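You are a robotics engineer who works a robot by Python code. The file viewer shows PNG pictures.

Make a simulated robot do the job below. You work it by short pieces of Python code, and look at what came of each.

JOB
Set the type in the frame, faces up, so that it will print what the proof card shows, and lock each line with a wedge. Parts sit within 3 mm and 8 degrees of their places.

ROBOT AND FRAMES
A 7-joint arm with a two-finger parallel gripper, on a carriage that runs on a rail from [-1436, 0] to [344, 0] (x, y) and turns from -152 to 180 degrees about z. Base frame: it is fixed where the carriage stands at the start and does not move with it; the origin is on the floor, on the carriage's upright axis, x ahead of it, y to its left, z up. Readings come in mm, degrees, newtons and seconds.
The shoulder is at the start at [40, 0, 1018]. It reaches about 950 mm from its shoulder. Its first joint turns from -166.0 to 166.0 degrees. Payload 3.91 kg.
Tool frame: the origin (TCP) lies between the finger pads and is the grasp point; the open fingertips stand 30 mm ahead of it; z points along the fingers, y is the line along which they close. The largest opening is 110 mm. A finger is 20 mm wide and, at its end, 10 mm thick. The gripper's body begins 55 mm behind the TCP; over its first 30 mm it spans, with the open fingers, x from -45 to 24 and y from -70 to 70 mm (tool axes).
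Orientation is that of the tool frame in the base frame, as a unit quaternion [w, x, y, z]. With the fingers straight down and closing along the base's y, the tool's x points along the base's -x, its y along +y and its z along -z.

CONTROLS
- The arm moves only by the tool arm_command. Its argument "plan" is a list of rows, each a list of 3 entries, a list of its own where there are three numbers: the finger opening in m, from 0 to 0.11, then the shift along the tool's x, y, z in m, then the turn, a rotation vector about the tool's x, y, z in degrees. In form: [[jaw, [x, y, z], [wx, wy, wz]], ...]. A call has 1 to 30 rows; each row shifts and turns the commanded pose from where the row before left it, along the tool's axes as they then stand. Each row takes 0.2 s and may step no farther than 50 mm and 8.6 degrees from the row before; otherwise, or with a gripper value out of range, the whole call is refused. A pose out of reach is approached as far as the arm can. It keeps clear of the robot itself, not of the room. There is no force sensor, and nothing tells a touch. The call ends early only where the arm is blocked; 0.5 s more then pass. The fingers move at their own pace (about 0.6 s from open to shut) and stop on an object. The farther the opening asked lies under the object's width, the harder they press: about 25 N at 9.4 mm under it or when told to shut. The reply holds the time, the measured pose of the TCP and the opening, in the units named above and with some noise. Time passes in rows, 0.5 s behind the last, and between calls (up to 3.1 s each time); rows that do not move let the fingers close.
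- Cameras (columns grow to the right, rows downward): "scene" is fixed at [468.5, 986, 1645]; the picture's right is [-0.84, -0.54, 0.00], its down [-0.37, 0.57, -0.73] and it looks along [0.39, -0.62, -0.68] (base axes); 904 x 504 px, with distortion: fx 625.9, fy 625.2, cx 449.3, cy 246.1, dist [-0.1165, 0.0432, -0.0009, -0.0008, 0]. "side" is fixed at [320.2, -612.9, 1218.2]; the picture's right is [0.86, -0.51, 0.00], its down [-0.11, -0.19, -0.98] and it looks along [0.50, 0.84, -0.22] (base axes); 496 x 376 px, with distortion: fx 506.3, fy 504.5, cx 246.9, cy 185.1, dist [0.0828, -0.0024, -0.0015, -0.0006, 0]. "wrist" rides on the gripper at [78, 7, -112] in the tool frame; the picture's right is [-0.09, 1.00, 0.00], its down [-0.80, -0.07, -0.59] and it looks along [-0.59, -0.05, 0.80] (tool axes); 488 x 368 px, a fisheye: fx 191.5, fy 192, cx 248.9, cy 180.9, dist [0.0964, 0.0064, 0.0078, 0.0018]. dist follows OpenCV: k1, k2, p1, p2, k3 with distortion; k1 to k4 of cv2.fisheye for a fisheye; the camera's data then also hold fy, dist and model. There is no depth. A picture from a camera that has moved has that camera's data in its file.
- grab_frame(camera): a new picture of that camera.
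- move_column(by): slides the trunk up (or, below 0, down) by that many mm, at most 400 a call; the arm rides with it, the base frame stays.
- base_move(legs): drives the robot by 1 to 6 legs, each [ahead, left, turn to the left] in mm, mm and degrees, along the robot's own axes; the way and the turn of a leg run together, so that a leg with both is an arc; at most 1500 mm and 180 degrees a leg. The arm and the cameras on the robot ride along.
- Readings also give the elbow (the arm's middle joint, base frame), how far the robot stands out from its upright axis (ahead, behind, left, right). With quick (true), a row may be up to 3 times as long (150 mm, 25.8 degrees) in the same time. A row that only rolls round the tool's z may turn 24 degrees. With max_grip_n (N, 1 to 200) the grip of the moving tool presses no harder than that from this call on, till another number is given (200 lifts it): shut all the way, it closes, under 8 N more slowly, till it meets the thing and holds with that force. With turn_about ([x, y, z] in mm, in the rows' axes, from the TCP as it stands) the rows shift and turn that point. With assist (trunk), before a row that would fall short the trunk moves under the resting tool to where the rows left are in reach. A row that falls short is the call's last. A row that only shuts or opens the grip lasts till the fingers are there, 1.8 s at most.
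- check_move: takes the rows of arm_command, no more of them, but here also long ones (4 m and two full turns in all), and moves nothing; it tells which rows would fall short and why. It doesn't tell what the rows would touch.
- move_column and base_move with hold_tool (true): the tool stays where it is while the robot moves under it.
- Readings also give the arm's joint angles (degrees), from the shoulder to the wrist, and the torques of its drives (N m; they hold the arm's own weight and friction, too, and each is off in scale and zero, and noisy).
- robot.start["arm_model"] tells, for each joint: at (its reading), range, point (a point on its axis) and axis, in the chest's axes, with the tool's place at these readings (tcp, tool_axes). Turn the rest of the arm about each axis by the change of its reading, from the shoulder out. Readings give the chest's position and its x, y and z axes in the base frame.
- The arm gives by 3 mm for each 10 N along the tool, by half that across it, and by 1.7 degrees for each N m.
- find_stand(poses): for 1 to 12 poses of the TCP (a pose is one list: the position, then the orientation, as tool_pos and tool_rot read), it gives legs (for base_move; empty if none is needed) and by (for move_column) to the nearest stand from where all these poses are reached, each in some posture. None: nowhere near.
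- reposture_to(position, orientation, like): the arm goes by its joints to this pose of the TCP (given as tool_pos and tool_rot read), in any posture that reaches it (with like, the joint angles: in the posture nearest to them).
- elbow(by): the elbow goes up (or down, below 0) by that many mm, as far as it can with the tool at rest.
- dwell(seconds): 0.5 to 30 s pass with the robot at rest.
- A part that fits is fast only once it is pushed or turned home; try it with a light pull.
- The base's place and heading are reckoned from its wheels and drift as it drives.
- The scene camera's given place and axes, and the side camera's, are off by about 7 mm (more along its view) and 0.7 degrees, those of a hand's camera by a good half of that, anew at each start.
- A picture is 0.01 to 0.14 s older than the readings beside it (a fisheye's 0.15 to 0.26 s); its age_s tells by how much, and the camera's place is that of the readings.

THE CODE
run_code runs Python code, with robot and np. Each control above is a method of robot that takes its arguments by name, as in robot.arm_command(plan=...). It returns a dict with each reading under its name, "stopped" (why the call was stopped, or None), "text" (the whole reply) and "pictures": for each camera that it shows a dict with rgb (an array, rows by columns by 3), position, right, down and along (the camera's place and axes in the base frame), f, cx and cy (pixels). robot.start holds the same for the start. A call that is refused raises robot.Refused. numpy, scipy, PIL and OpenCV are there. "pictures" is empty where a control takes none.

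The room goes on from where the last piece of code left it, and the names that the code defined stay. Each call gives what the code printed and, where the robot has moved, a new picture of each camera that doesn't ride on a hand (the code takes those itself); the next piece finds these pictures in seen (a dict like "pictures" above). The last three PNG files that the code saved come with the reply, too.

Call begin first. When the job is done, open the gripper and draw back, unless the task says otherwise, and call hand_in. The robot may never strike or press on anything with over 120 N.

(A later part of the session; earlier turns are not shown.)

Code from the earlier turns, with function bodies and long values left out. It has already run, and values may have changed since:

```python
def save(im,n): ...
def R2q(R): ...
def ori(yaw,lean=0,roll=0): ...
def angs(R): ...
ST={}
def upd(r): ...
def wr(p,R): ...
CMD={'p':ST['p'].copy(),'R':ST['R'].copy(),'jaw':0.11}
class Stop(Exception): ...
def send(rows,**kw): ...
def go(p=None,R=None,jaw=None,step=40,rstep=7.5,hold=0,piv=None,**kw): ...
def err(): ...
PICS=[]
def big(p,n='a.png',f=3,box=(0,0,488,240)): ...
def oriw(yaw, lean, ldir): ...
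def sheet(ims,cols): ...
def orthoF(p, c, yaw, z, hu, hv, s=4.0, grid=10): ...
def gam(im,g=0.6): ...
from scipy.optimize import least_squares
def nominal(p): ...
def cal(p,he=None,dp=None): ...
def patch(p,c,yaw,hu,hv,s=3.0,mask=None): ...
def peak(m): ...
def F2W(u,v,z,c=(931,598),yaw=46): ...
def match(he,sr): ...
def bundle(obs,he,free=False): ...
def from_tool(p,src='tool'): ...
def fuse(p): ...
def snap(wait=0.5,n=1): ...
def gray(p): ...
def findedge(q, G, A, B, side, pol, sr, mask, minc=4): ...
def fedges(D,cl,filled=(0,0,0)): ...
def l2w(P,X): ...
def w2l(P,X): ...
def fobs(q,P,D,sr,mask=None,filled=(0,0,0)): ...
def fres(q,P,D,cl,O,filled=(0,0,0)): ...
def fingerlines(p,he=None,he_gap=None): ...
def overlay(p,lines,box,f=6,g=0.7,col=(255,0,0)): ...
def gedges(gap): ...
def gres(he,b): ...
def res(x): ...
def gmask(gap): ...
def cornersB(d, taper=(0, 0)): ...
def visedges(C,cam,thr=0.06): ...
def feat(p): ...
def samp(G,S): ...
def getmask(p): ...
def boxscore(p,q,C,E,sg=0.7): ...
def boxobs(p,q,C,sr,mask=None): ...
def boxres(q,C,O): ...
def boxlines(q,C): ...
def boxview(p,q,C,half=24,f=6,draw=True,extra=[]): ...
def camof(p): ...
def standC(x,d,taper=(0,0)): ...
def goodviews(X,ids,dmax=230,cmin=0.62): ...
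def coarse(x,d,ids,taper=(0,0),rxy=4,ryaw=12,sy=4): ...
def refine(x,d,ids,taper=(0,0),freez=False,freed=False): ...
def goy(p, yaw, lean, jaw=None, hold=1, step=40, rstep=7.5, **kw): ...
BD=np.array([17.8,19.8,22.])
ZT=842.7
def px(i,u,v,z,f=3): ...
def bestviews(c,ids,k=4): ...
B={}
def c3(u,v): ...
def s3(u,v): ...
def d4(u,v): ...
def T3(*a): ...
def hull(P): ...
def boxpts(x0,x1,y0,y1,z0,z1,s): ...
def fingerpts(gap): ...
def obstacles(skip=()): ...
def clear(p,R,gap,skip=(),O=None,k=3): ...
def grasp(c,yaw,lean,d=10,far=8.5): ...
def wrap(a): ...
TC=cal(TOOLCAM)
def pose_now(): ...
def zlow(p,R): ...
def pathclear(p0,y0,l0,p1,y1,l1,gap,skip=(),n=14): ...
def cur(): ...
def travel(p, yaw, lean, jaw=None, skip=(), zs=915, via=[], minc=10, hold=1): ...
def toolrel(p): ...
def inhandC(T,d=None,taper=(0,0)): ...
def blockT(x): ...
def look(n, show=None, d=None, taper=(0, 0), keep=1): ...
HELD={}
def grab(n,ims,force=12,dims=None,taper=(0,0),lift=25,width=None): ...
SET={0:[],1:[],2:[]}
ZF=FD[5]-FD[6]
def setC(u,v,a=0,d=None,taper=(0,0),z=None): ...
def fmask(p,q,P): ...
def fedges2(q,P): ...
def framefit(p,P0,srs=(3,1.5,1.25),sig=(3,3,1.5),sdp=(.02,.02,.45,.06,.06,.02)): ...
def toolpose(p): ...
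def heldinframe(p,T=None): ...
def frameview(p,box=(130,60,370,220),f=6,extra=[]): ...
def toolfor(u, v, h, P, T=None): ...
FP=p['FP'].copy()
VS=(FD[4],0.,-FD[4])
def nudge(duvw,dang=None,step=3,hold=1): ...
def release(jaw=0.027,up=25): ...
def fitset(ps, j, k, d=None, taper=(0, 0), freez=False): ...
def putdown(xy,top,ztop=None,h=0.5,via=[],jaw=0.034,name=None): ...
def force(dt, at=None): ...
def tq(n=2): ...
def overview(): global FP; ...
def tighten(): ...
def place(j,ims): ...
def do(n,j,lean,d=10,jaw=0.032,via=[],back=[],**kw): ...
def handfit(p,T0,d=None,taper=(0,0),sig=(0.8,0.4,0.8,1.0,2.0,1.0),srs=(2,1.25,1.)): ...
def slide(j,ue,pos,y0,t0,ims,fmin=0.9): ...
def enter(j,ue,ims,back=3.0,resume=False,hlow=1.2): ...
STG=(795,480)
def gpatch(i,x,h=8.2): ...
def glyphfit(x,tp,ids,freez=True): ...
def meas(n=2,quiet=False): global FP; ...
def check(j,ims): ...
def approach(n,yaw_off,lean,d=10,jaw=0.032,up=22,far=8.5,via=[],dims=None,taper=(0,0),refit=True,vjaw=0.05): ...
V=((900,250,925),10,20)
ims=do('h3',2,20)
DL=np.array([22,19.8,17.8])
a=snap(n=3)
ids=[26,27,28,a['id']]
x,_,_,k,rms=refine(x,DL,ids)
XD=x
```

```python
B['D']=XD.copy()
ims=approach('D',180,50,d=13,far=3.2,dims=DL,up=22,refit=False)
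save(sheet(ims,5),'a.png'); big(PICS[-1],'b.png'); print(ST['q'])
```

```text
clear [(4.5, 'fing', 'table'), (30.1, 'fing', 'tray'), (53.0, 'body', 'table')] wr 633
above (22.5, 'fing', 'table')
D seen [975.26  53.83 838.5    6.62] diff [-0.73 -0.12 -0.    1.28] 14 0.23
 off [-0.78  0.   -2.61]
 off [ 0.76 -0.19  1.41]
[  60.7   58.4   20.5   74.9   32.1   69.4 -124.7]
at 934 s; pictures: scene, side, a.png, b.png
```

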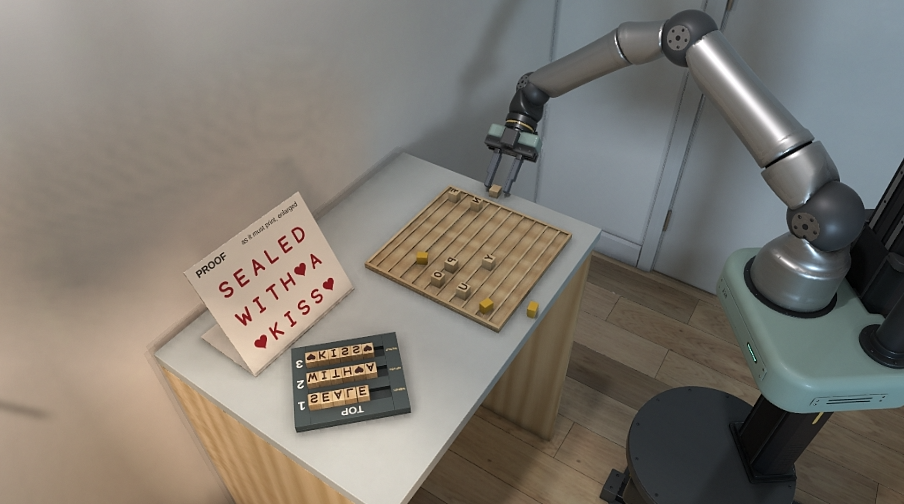

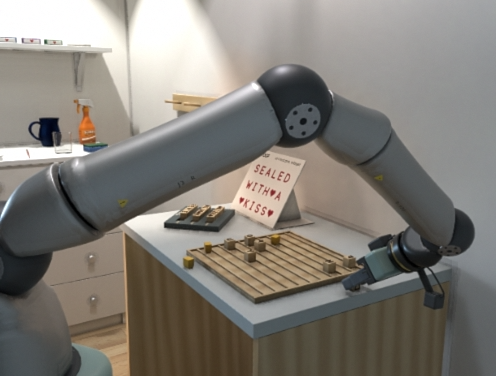

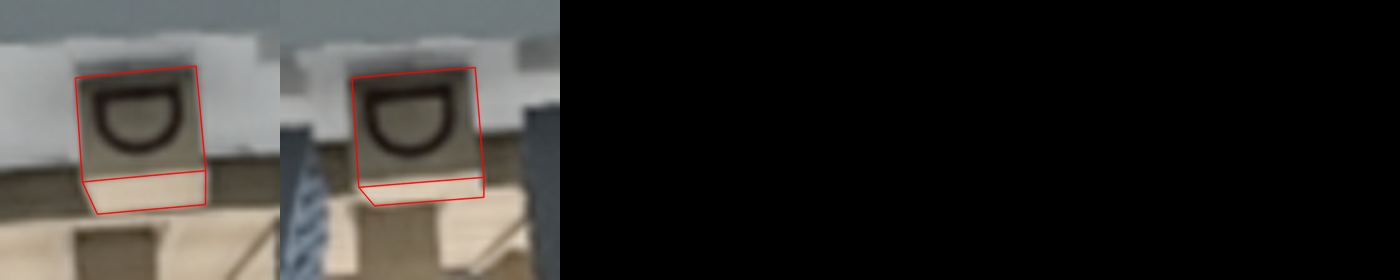

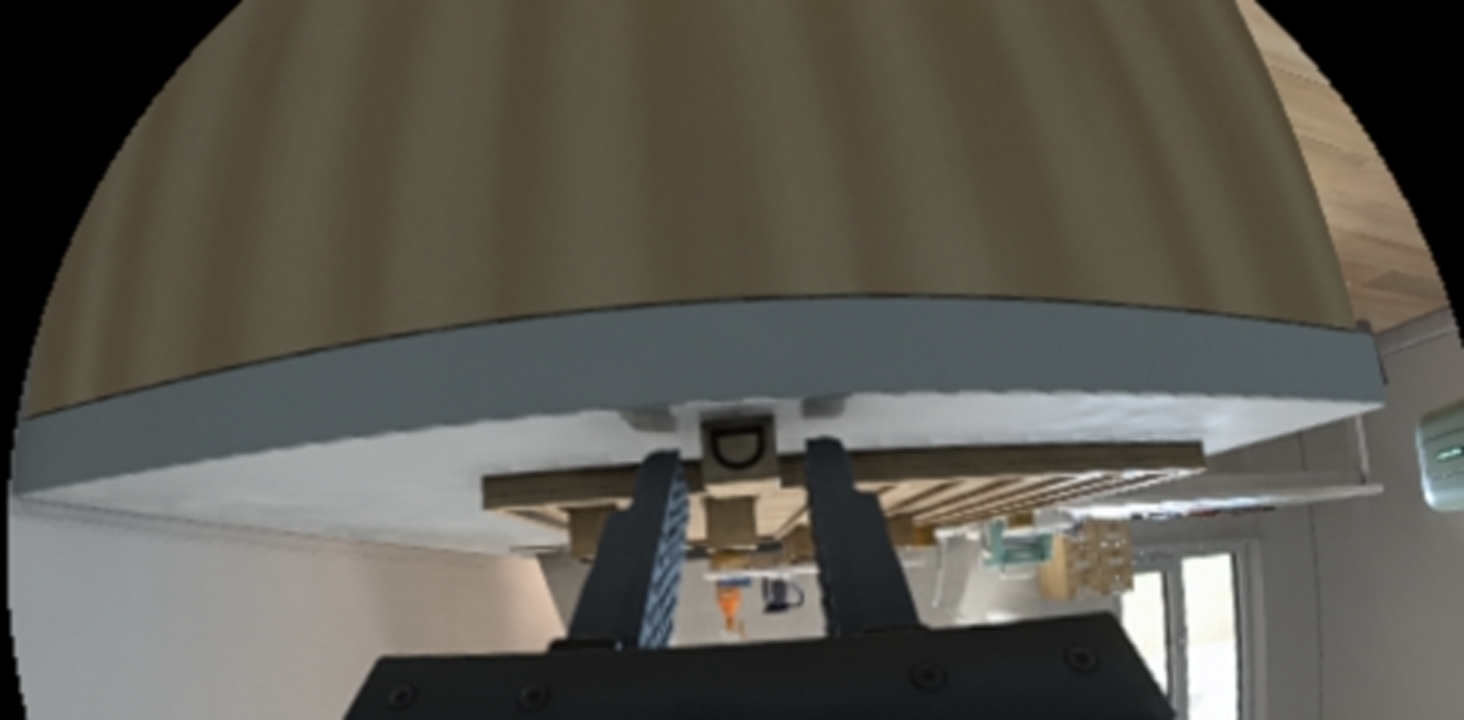

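```python
grab('D',ims,dims=DL,force=14); tighten()
t,RL=HELD['T']; Rb=np.c_[-RL[:,2],RL[:,1],RL[:,0]]; HELD['T']=(t+11*RL[:,0]-8.9*RL[:,2],Rb); HELD['d']=BD; HELD['T0']=HELD['T']
ims.append(boxview(PICS[-1],TC,inhandC(HELD['T']),28,5))
travel((950,90,930),95,20); travel((840,330,930),115,-10); print(ST['q'])
putdown(STG,40,h=0.2); print(B['D'],ST['q'])
p,x1,k,rms=look('D',ims); print(x1,k,rms)
save(sheet(ims,6),'a.png')
```

```text
in tool before closing [-4.06 -0.15 27.82]
gap 19.1 19.1 hand fit [-0.04 -0.11 -0.42  0.47 -1.77 -0.26] 10 0.16
[  0.1  34.7   3.   90.5 -13.3  57.7 -70.6]
put [779.92 498.12 855.43] 129.72375399261574 -40.173605215762564 0.19564165849631965 [(5.0, 'fing', 'table'), (42.9, 'body', 'frame'), (47.3, 'body', 'table')] 659
 slip [-0.1  -0.07  0.38  0.16  0.24  0.14] 10 0.15
 down [0.69 1.18 0.32] [-0.11  1.76  0.26  0.82  0.26 -0.29 -0.03]
[795.91 481.38 842.7   40.  ] [-28.2  55.8  -3.4  67.1 -35.5  76.2 -54.7]
[796.02 480.45 842.7   41.4 ] 11 0.13960549762398095
at 952 s; pictures: scene, side, a.png
```

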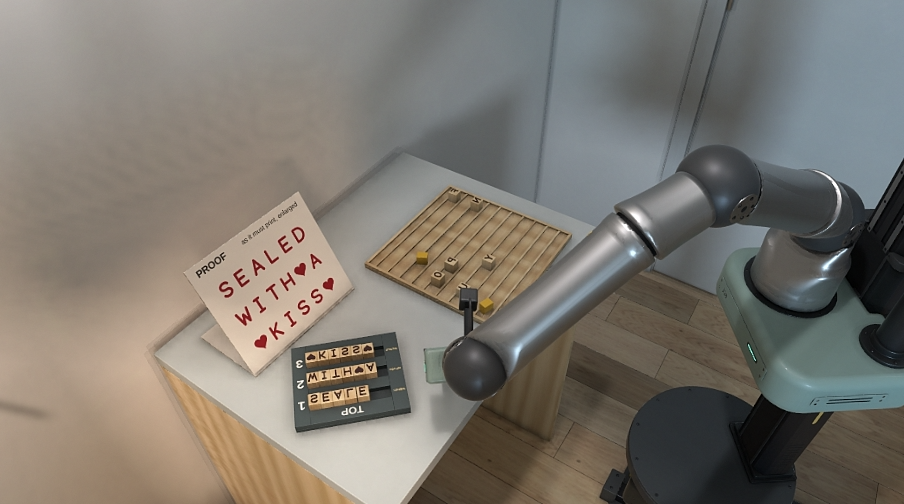

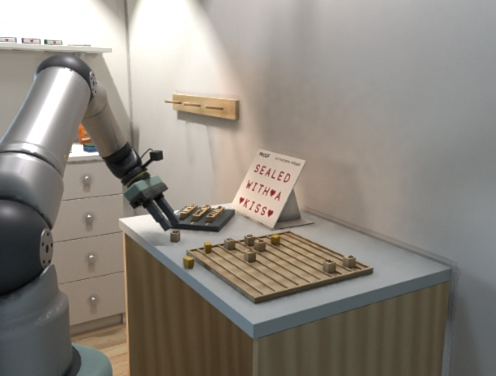

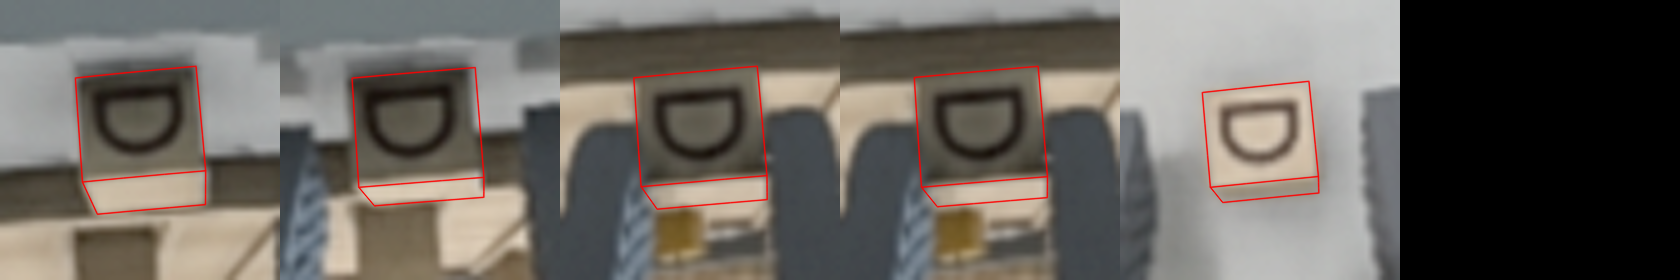

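```python
B['D']=x1
travel((790,480,925),100,0)
ims=approach('D',0,20); grab('D',ims); tighten()
j=0; ue=53.5-90
overview(); p,pos,y0,t0=enter(j,ue,ims,back=4.5); pos=slide(j,ue,pos,y0,t0,ims,fmin=1.2)
n=release(); SET[j].append([n,ue,VS[j],0]); check(j,ims); save(sheet(ims,5),'a.png')
def topview(u=-15,v=20,z=925,yaw=95,lean=15):
    g=l2w(FP,(u,v,z)); R=oriw(FP[2]+yaw,lean,48); assert wr(g,R)<738,wr(g,R)
    go(g,R,jaw=0.11,hold=1); CMD['yaw']=angs(CMD['R'])[0]; p=snap(n=4); print(framefit(p,FP)); return p
p=topview(-20,55,925,92,17)
save(gam(orthoF(camof(p),p['FP'],p['FP'][2]+90,ZF+22,80,95,7,10),0.8),'b.png')
```

```text
clear [(11.7, 'fing', 'table'), (53.6, 'fing', 'frame'), (70.1, 'body', 'frame')] wr 635
above (29.7, 'fing', 'table')
D seen [796.41 480.21 842.7   39.77] diff [ 0.39 -0.24 -0.   -1.63] 14 0.39
 off [-0.66  0.69 -2.07]
 off [ 0.58 -1.28  0.33]
in tool before closing [-3.27  0.74 24.27]
gap 19.3 19.3 hand fit [-0.06 -0.08  0.33 -0.41  1.81  0.33] 11 0.11
frame [924.   597.76  45.47] 46 0.23
wr 674 lean 20.3
  hover [-40.98  39.66  12.7 ] [ 0.52 -0.2   0.22]
  entry [-40.98  39.58   8.31] F [ 0.24  0.04 -0.38] slip [ 0.05  0.02  0.    0.11  0.07 -0.05]
  low [-39.94  39.43   0.08] F [ 0.57  0.01 -0.4 ] slip [ 0.13  0.01 -0.05  0.44 -0.58 -0.23]
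  slide [-38.32  39.35   1.  ] F [0.04 0.36 0.17] slip [-0.02  0.01  0.11  0.1  -0.66 -0.18]
  slide [-37.49  39.35   0.52] F [-0.09  0.05 -0.08] slip [ 0.1   0.06 -0.01  0.08 -0.52 -0.06]
  slide [-36.57  39.31   0.58] F [-0.05  0.52 -0.01] slip [ 0.01 -0.    0.17  0.23 -0.5  -0.27]
  slide [-36.58  39.31   0.58] F [-0.08  0.82 -0.01] slip [-0.03  0.05  0.14 -0.38 -0.76  0.28]
  slide [-36.58  39.31   0.57] F [-0.11  0.59 -0.07] slip [ 0.13  0.03 -0.09  0.29 -0.63 -0.06]
  slide [-35.77  39.32   0.6 ] F [-0.54  0.75 -0.16] slip [ 0.06  0.01  0.02  0.23 -0.66 -0.27]
  slide [-35.24  39.33  -0.11] F [-1.54  0.74  0.46] slip [ 0.12  0.07 -0.09  0.27 -0.73 -0.07]
set D [-36.21  39.83   0.02 850.77] 8 0.5 frame [923.43 597.76  45.49] 46 0.15
(array([924.02, 597.06,  45.5 ]), 32, 0.14124203925011589, array([-0.  ,  0.  , -0.36, -0.01,  0.01,  0.  ]))
at 1002 s; pictures: scene, side, a.png, b.png
```

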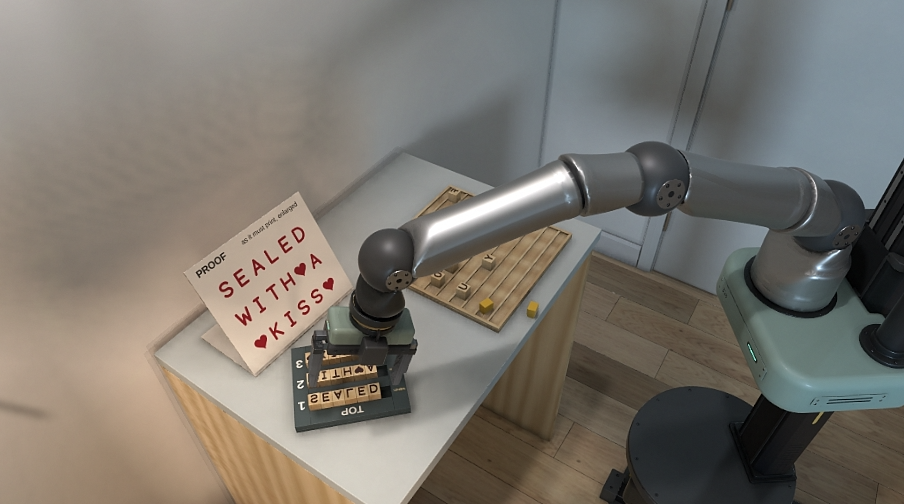

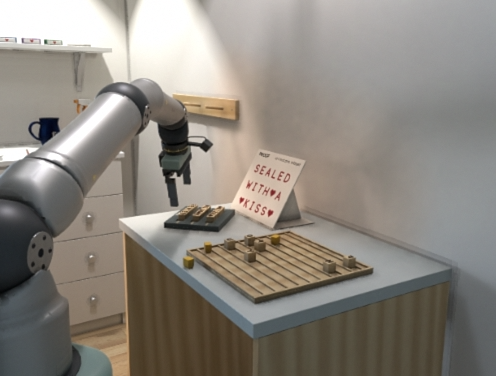

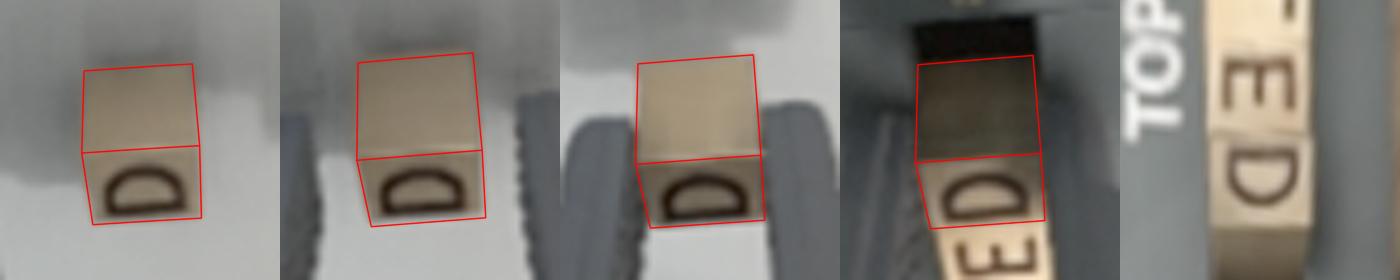

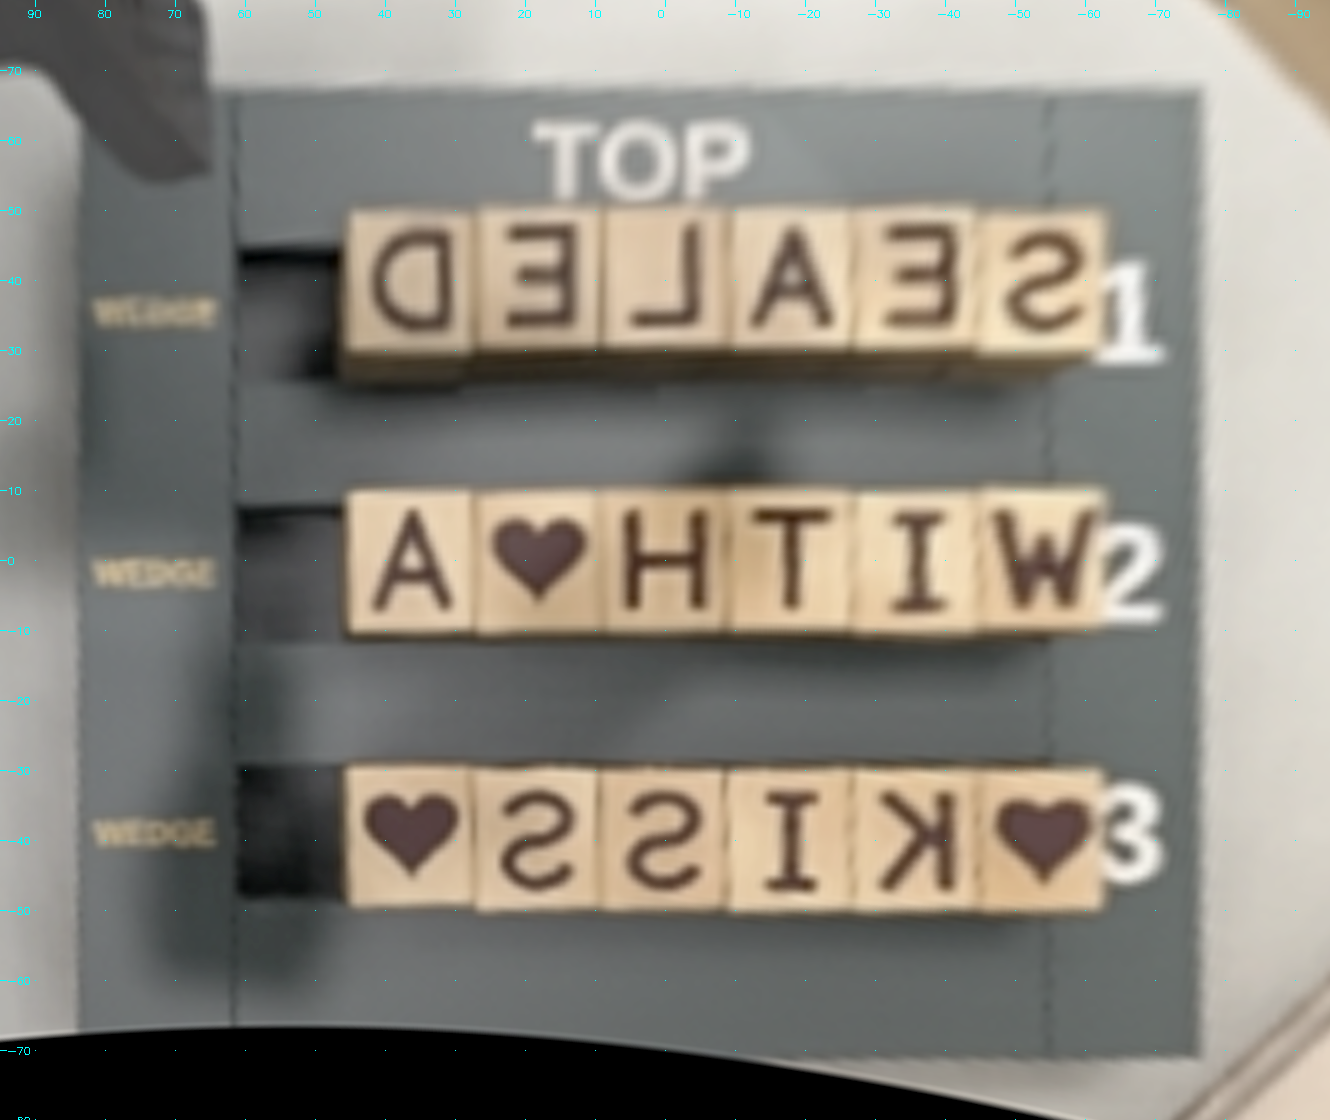

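```python
go(l2w(FP,(-70,0,930)),ori(60,12)); CMD['yaw']=60
n0=len(PICS)
travel((775,312,885),9,42,jaw=0.08,via=[((800,400,925),30,20)]); snap(n=4)
travel((748,335,893),99,42); snap(n=4)
travel((770,312,900),9,-10); snap(n=4)
WV=list(range(n0,len(PICS)))
x=B['w1']
save(sheet([boxview(PICS[i],camof(PICS[i]),standC(x,(14,19,22)),30,8,False) for i in WV],3),'a.png')
big(PICS[WV[1]],'b.png')
```

```text
at 1018 s; pictures: scene, side, a.png, b.png
```

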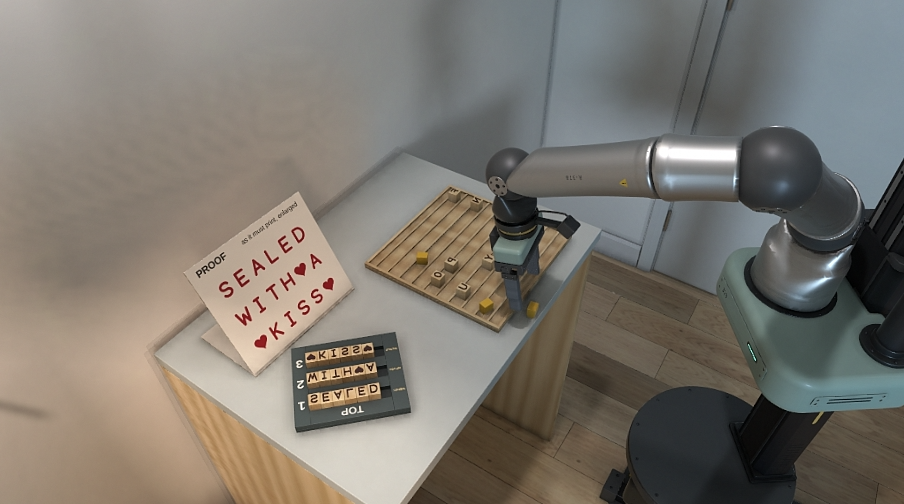

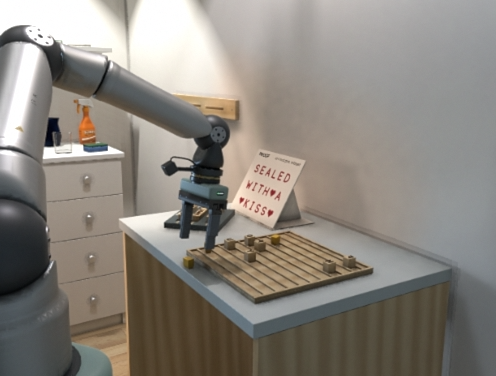

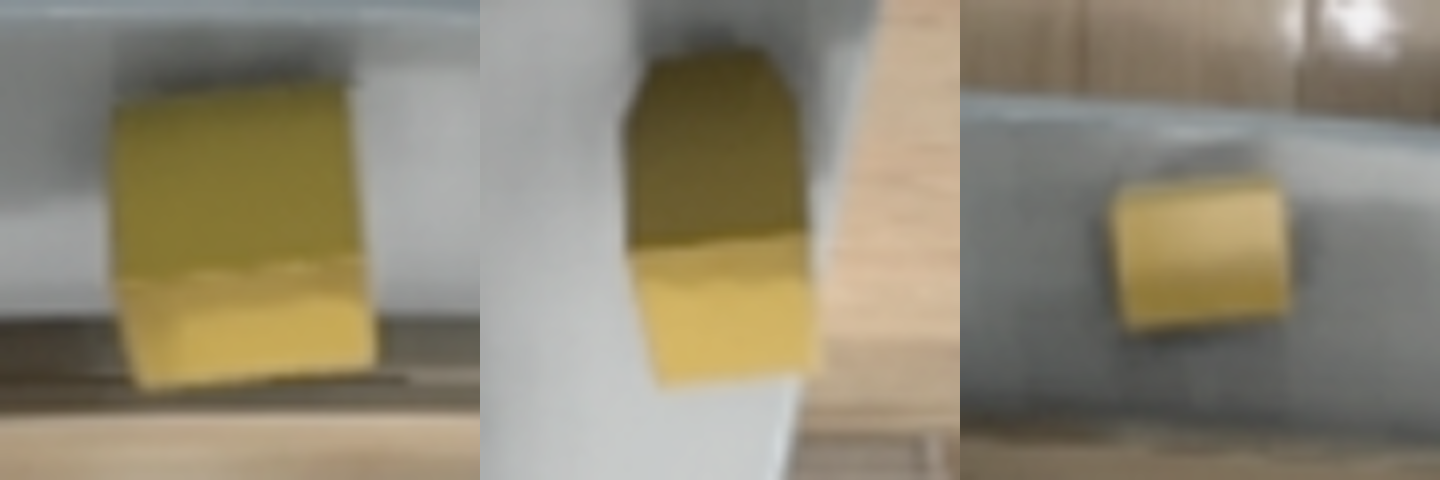

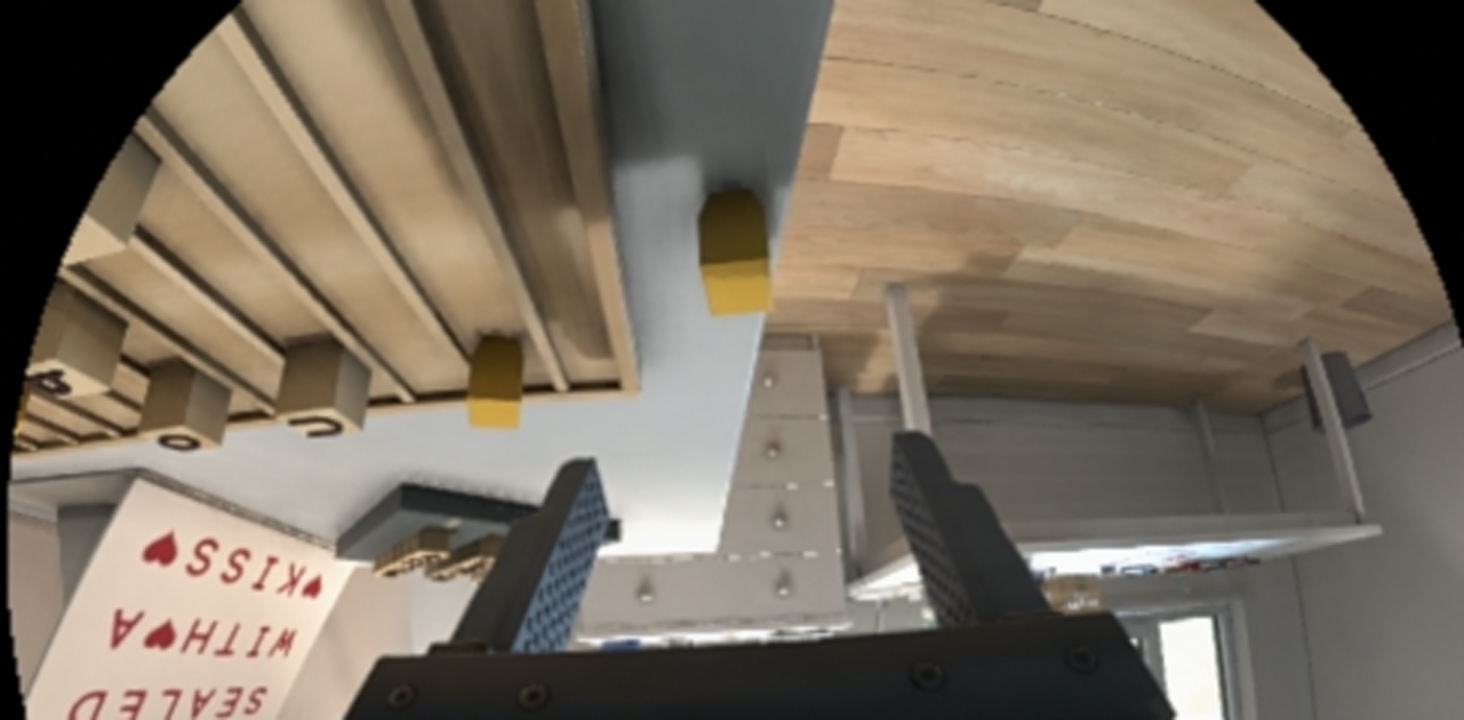

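```python
def fittop(x,d,ids,freed=False,freez=True):
    y=np.r_[x,d[:2]]; y0=y.copy(); qs=[camof(PICS[i]) for i in ids]
    for sr in(2.5,1.5,1.25):
        Os=[[o for o in boxobs(PICS[i],q,standC(y[:4],(y[4],y[5],13)),sr) if o[0]<4] for i,q in zip(ids,qs)]
        def res(z):
            off=z[6:].reshape(-1,3)
            return np.concatenate([boxres(q,standC(z[:4],(z[4],z[5],13))+o,O)/.3 for q,O,o in zip(qs,Os,off)]+[(z[:6]-y0)/np.array([5,5,3 if freez else .02,10]+[3 if freed else .01]*2),z[6:]/.45])
        s=least_squares(res,np.r_[y,np.zeros(3*len(ids))],loss='soft_l1'); y=s.x[:6]
    n=sum(map(len,Os)); return y,n,np.sqrt(np.mean(res(s.x)[:n]**2))*.3
ids=WV+[23,24,25,253]
x=coarse([751.5,309.5,842.7,99],(14,19,15),ids[:5],rxy=2,ryaw=4,sy=2)
y,n,rms=fittop(x,(14,19),ids,True); print(y,n,rms)
WD=np.array([y[4],y[5],y[2]-(ZT-22)]); B['w1']=y[:4]; WT=(5,0)
ims=[boxview(PICS[i],camof(PICS[i]),standC(y[:4],WD,WT),24,5) for i in ids[:6]]
ALL=list(range(len(PICS)))
for n,a in(('w2',70),('w3',None)):
    c=B[n]; ids=goodviews(c[:3],[i for i in ALL if PICS[i]['gap']>60],200,0.6); ids=sorted(ids,key=lambda i:np.linalg.norm(camof(PICS[i])['position']-c[:3]))[:6]; print(n,ids)
    x=coarse([c[0],c[1],y[2]+8,70 if a else 0],(WD[0],WD[1],15),ids[:3],rxy=4,ryaw=10 if a else 90,sy=5)
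    z,k,rms=fittop(x,WD,ids); print(n,z,k,rms); B[n]=z[:4]
    ims+=[boxview(PICS[i],camof(PICS[i]),standC(z[:4],WD,WT),24,5) for i in ids]+[np.zeros((240,240,3),np.uint8)]*(6-len(ids))
save(sheet(ims,6),'a.png')
```

```text
[751.26 309.36 840.31  99.2   14.82  19.7 ] 75 0.3361963593298063
w2 [22, 252, 23]
w2 [819.33 352.89 848.47  70.22  14.82  19.7 ] 34 0.513042891191231
w3 [32, 33, 253, 34]
w3 [980.17 316.85 848.89  27.01  14.82  19.7 ] 47 0.31123287386402765
at 1018 s; pictures: a.png
```

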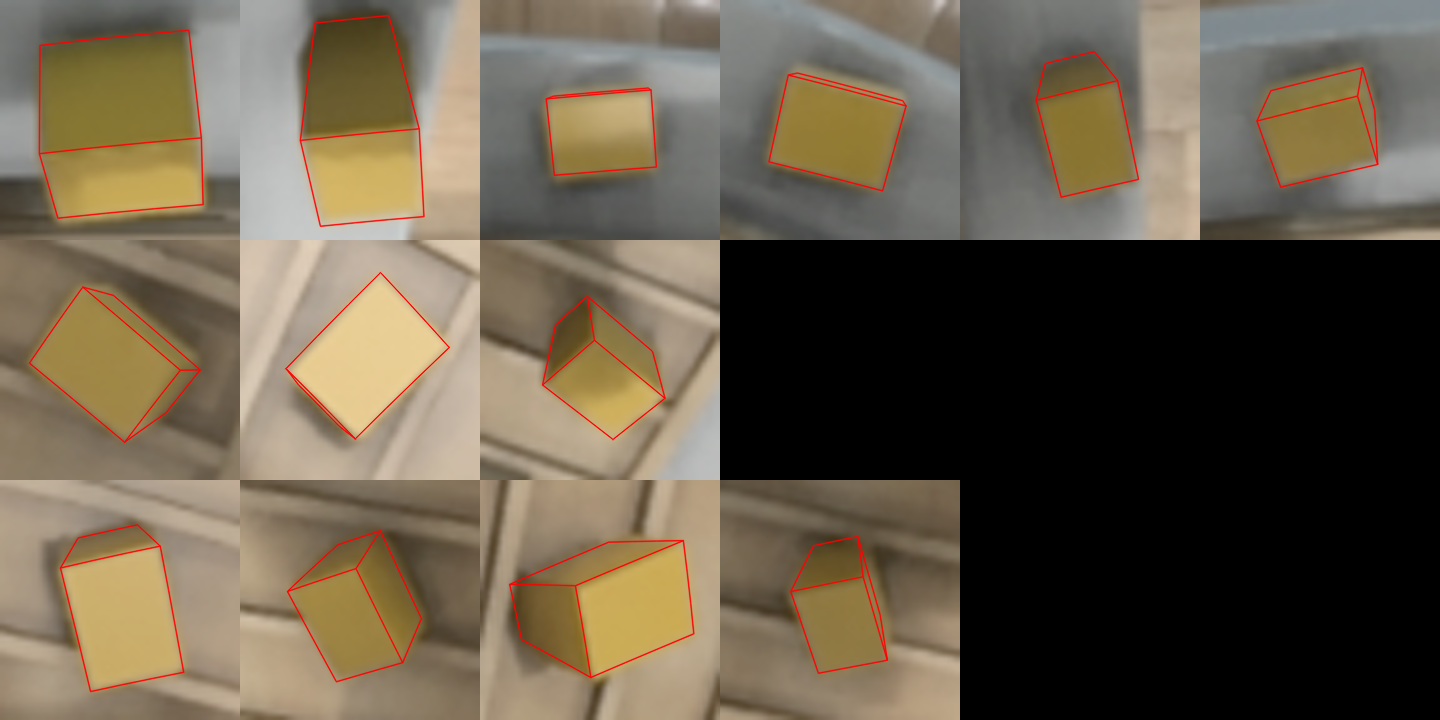

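```python
WD=np.array([14.8,19.7,19.7]); WT=(5,0); UW=-53.7
def getwedge(n,via=[],off=0):
    ims=approach(n,off,13,d=8,far=5.5,dims=WD,taper=WT,refit=False,via=via); grab(n,ims,dims=WD,taper=WT,force=20); tighten(); return ims
def wedgein(j,ims):
    v=VS[j]; overview()
    g,R=toolfor(UW,v,27,FP); y_,l_,r_=angs(R); print('wr',round(wr(g,R)),'lean',round(l_,1),clear(*toolfor(UW,v,0,FP),20))
    goy(g+[0,0,20],y_,l_,hold=0); go(g,R,step=10,hold=1)
    p,pos,an,y0=meas(quiet=True); nudge([UW-pos[0],0.8*(v-pos[1]),23.5-pos[2]])
    p,pos,an,y0=meas(quiet=True); t0=tq(2); print('  above',pos,an)
    nudge([0.7*(UW-pos[0]),0.5*(v-pos[1]),17.5-pos[2]],step=2); p,pos,an,y=meas(quiet=True); print('  foot in',pos,force(tq(1)-t0))
    nudge([0.7*(UW-pos[0]),0.5*(v-pos[1]),11.8-pos[2]],step=2)
    for i in range(5):
        p,pos,an,y=meas(quiet=True); F=force(tq(1)-t0); print('  hover',pos,F,y-y0)
        if np.linalg.norm(F)>4: raise Stop()
        if (abs(pos[1]-v)<0.33 and abs(pos[0]-UW)<0.8) or i==4: break
        nudge([0,0,3],hold=0); nudge([0.6*(UW-pos[0]),0.5*(v-pos[1]),-3+0.5*(11.5-pos[2])])
    for attempt in range(4):
        nudge([0,0,7.6-pos[2]],step=1.5); p,pos,an,y=meas(quiet=True); F=force(tq(1)-t0); print('  entry',pos,'F',F,'slip',y-y0)
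        if F[2]<1.5 and pos[2]<8.8: break
        if attempt==3: raise Stop()
        nudge([0,np.clip(v-pos[1],-.5,.5),3.5]); p,pos,an,y=meas(quiet=True)
    for h in(4,1.5):
        nudge([0.5*(UW-pos[0]),0.5*(v-pos[1]),h-pos[2]],step=1.5); p,pos,an,y=meas(quiet=True); F=force(tq(1)-t0); print('  down',pos,'F',F,'slip',y-y0)
        if F[2]>3: raise Stop()
    ims.append(boxview(p,TC,inhandC(HELD['T'],WD,WT),28,5))
    return pos,t0,y0
ims=getwedge('w1'); save(sheet(ims,5),'a.png')
pos,t0,y0=wedgein(0,ims); save(sheet(ims,5),'a.png'); big(PICS[-1],'b.png')
```

```text
clear [(11.3, 'fing', 'table'), (17.7, 'fing', 'tray'), (43.4, 'fing', 'w2')] wr 424
above (21.0, 'fing', 'tray')
w1 seen [751.61 309.31 840.31 100.27] diff [ 0.36 -0.05  0.    1.07] 14 0.12
 off [-1.01 -0.23 -0.35]
 off [ 1.41  0.27 -0.08]
in tool before closing [-5.66  0.15 25.58]
gap 19.1 19.1 hand fit [-0.19 -0.    0.    0.17  1.46 -0.15] 11 0.19
frame [923.88 597.21  45.53] 46 0.23
wr 688 lean 13.1 [(2.8, 'fing', 'frame'), (19.5, 'fing', 'table'), (82.3, 'body', 'frame')]
  above [-53.63  39.29  24.25] [0.22 0.11 0.25]
  foot in [-54.07  39.08  17.23] [-0.02 -0.07 -0.12]
  hover [-54.18  39.16  11.83] [ 0.11  0.02 -0.32] [ 0.32  0.04  0.02 -0.16  1.11  0.22]
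  hover [-53.13  39.78  11.89] [ 0.23  0.02 -0.26] [ 0.35 -0.    0.07 -0.22  1.31  0.13]
  entry [-53.17  39.76   6.72] F [ 0.07  0.09 -0.13] slip [ 0.38 -0.01  0.04  0.01  0.97 -0.1 ]
  down [-52.85  40.35   4.7 ] F [-0.   -1.05  0.24] slip [ 0.35  0.02  0.15 -0.15  0.91 -0.02]
  down [-53.97  39.8    2.17] F [ 0.07  0.2  -0.01] slip [-0.24 -0.06  0.01  0.57 -4.11 -0.27]
at 1047 s; pictures: scene, side, a.png, b.png
```

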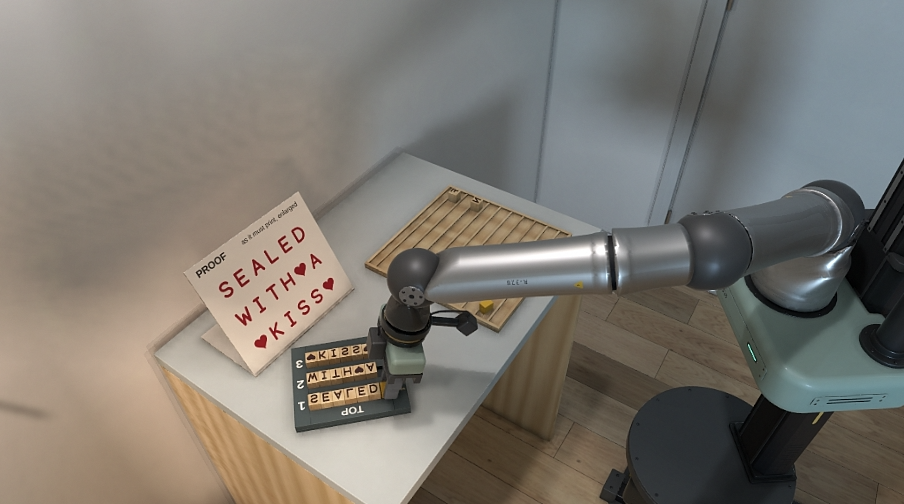

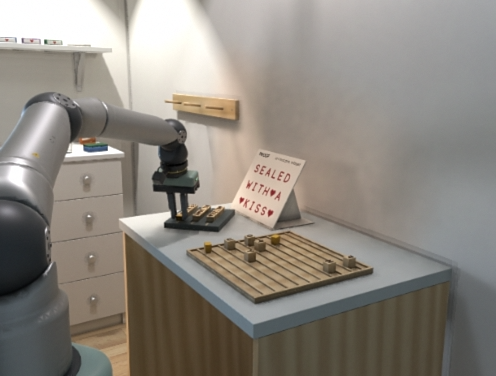

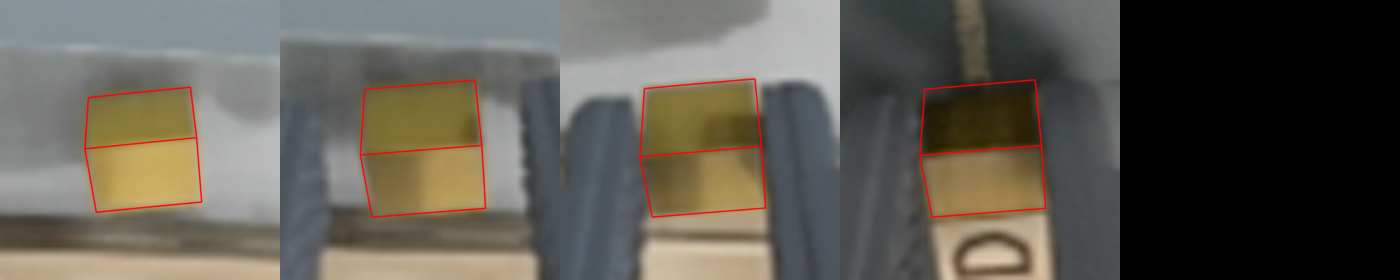

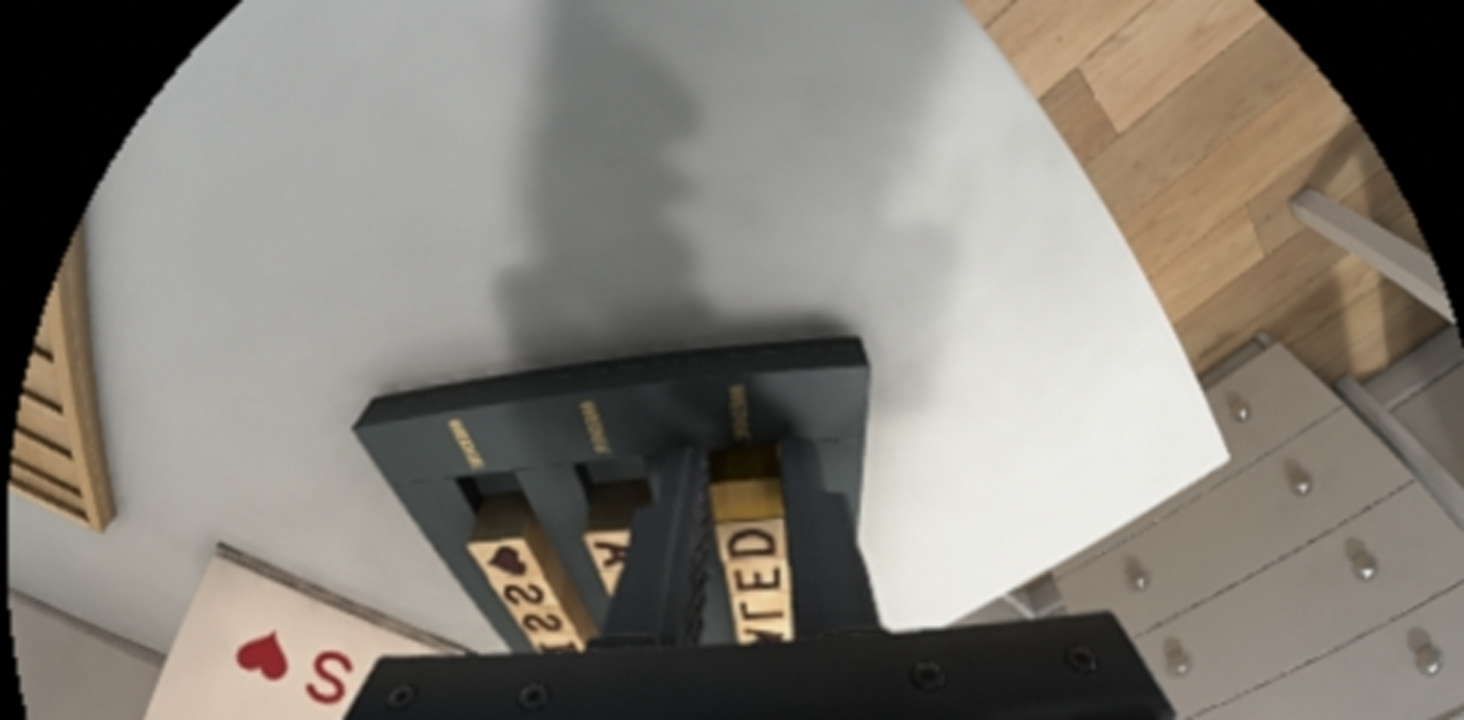

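```python
def pushhome(t0,y0,fmax=11):
    for i in range(9):
        nudge([0,0,-1.0],step=1); p,pos,an,y=meas(quiet=True); F=force(tq(2)-t0); print('  push',pos,'F',F,'slip',y-y0)
        if F[2]>fmax: break
    return pos,F
print(ST['q'],ST['r']['elbow'])
pos,F=pushhome(t0,y0)
zc=CMD['p'][2]
for i in range(6):
    nudge([0,0,1.0],step=1); p,pos,an,y=meas(quiet=True); F=force(tq(2)-t0); print('  pull',pos,'F',F,'slip',y-y0)
    if F[2]<-2.5 or pos[2]>1.6: break
```

```text
[ -38.5   69.   -57.8   57.6 -120.6  -64.6  158.7] [510.9, 360.5, 1137.9]
  push [-53.87  39.74   0.57] F [ 0.05  0.01 -0.29] slip [ 0.42 -0.02  0.1   0.09  0.94 -0.09]
  push [-53.9   39.79  -0.09] F [0.29 0.07 0.33] slip [-0.01 -0.03  0.18  0.17 -1.12 -0.25]
  push [-53.94  39.8   -0.18] F [0.5  0.05 2.17] slip [ 0.04  0.01  0.17  0.07 -1.09 -0.14]
  push [-54.37  39.79   0.05] F [-2.07  0.54  6.17] slip [ 0.03  0.01  0.15  0.12 -1.23 -0.08]
  push [-54.34  39.79   0.03] F [-2.41 -0.74  7.73] slip [-0.01  0.04  0.12  0.14 -1.49 -0.07]
  push [-54.3   39.79   0.01] F [-2.43 -0.87  7.53] slip [ 0.02 -0.01  0.13  0.13 -1.29 -0.17]
  push [-54.16  39.74  -0.11] F [-3.37 -0.84 11.18] slip [ 0.04 -0.01  0.12  0.14 -1.01 -0.1 ]
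  pull [-54.15  39.72  -0.08] F [-3.08 -0.83  9.12] slip [-0.01  0.    0.11  0.15 -1.11 -0.19]
  pull [-54.14  39.73  -0.08] F [-2.95 -0.85  7.47] slip [-0.01  0.    0.09  0.12 -1.14 -0.07]
  pull [-54.18  39.71  -0.07] F [-2.52 -0.93  4.01] slip [-0.02 -0.03  0.11  0.07 -1.27 -0.14]
  pull [-54.23  39.71   0.05] F [-2.12  0.37  4.14] slip [-0.   -0.01  0.12  0.03 -1.11 -0.03]
  pull [-54.26  39.74   0.07] F [-1.97  0.54  2.58] slip [ 0.    0.    0.12  0.13 -1.06 -0.13]
  pull [-54.24  39.72   0.05] F [-2.09  0.61  0.61] slip [-0.01 -0.04  0.12  0.12 -1.11 -0.28]
at 1067 s; pictures: scene, side
```

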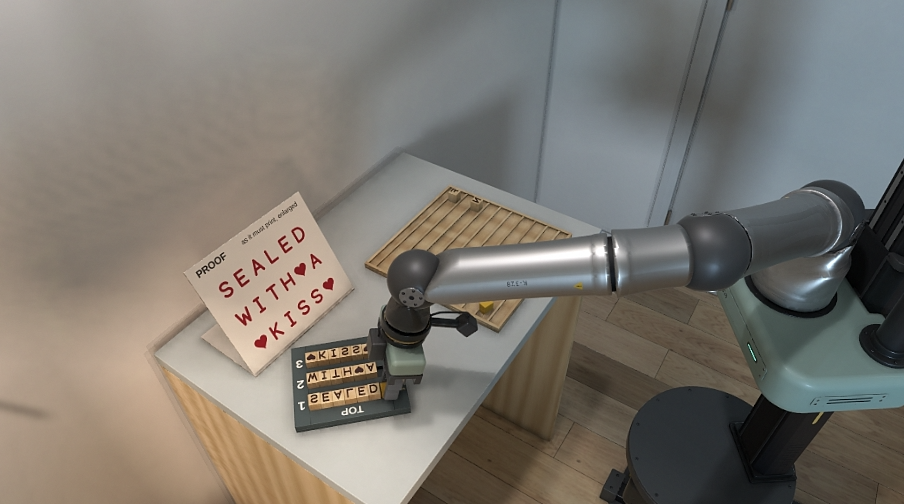

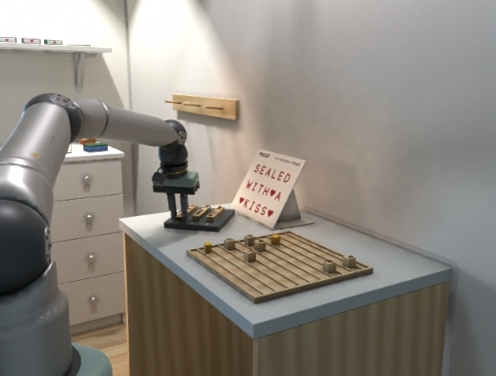

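```python
for i in range(3):
    nudge([0,0,1.0],step=1); p,pos,an,y=meas(quiet=True); F=force(tq(2)-t0); print('  pull',pos,'F',F,'slip',y-y0)
    if F[2]<-2.5 or pos[2]>1.4: break
```

```text
pull [-54.28  39.74   0.06] F [-2.13  0.5  -1.04] slip [ 0.01 -0.02  0.11  0.08 -1.   -0.05]
  pull [-54.3   39.75   0.05] F [-2.06  0.7  -3.29] slip [ 0.01 -0.    0.13  0.06 -1.21 -0.03]
at 1070 s; pictures: scene, side
```

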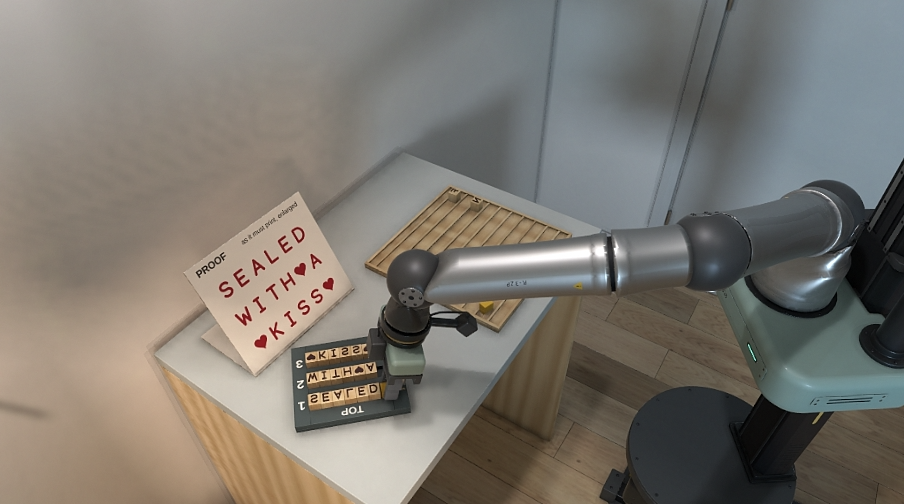

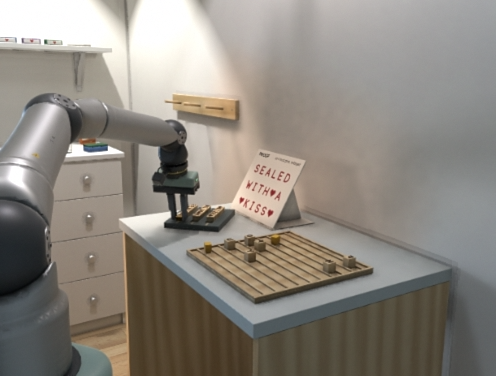

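```python
nudge([0,0,-2.0],step=1); print(force(tq(2)-t0))
n=release(up=40); SET[0].append([n,-54.3,VS[0],0])
goy(l2w(FP,(-60,30,930)),FP[2],14,jaw=0.06); p=snap(n=3); print(framefit(p,FP)); save(frameview(p,(130,40,370,220),5),'a.png')
goy((780,420,1010),45,14,jaw=0.05); print(ST['q'])
r=upd(robot.reposture_to(position=[780,420,1010],orientation=R2q(ori(45,14)),like=[-10,30,0,90,0,45,0])); print(r['text'])
```

```text
[-0.04  0.09 -0.  ]
(array([924.2 , 597.75,  45.57]), 36, 0.08746467019744404, array([-0.  ,  0.  ,  0.  ,  0.01, -0.  ,  0.  ]))
[ -55.9   41.6  -70.    96.6 -129.5  -60.4  142.4]
time: 1080.1
tool_pos: [779.9, 419.9, 1009.8]
tool_rot: [0.113, -0.381, 0.916, 0.046]
finger_gap: 50.1
joint angles: [-3.4, 23.1, 8.3, 96.5, -4.7, 46.6, 3.1]
joint torques: [0.03, -16.1, 0.5, -8.41, 0.12, -0.21, 0.05]
elbow: [519.6, 143.4, 1353.0]
trunk travel left (down, up): [-463.0, 127.0]
robot x, y, heading: [342.8, -0.5, 34.9]
stands out: [628.0, 1701.0, 1237.0, 215.0]
chest position: [346.4, -0.2, 1017.5]
chest axes: [[0.8199, 0.5725, -0.0001], [-0.5725, 0.8199, 0.0], [0.0, 0.0001, 1.0]]
at 1080 s; pictures: scene, side, a.png
```

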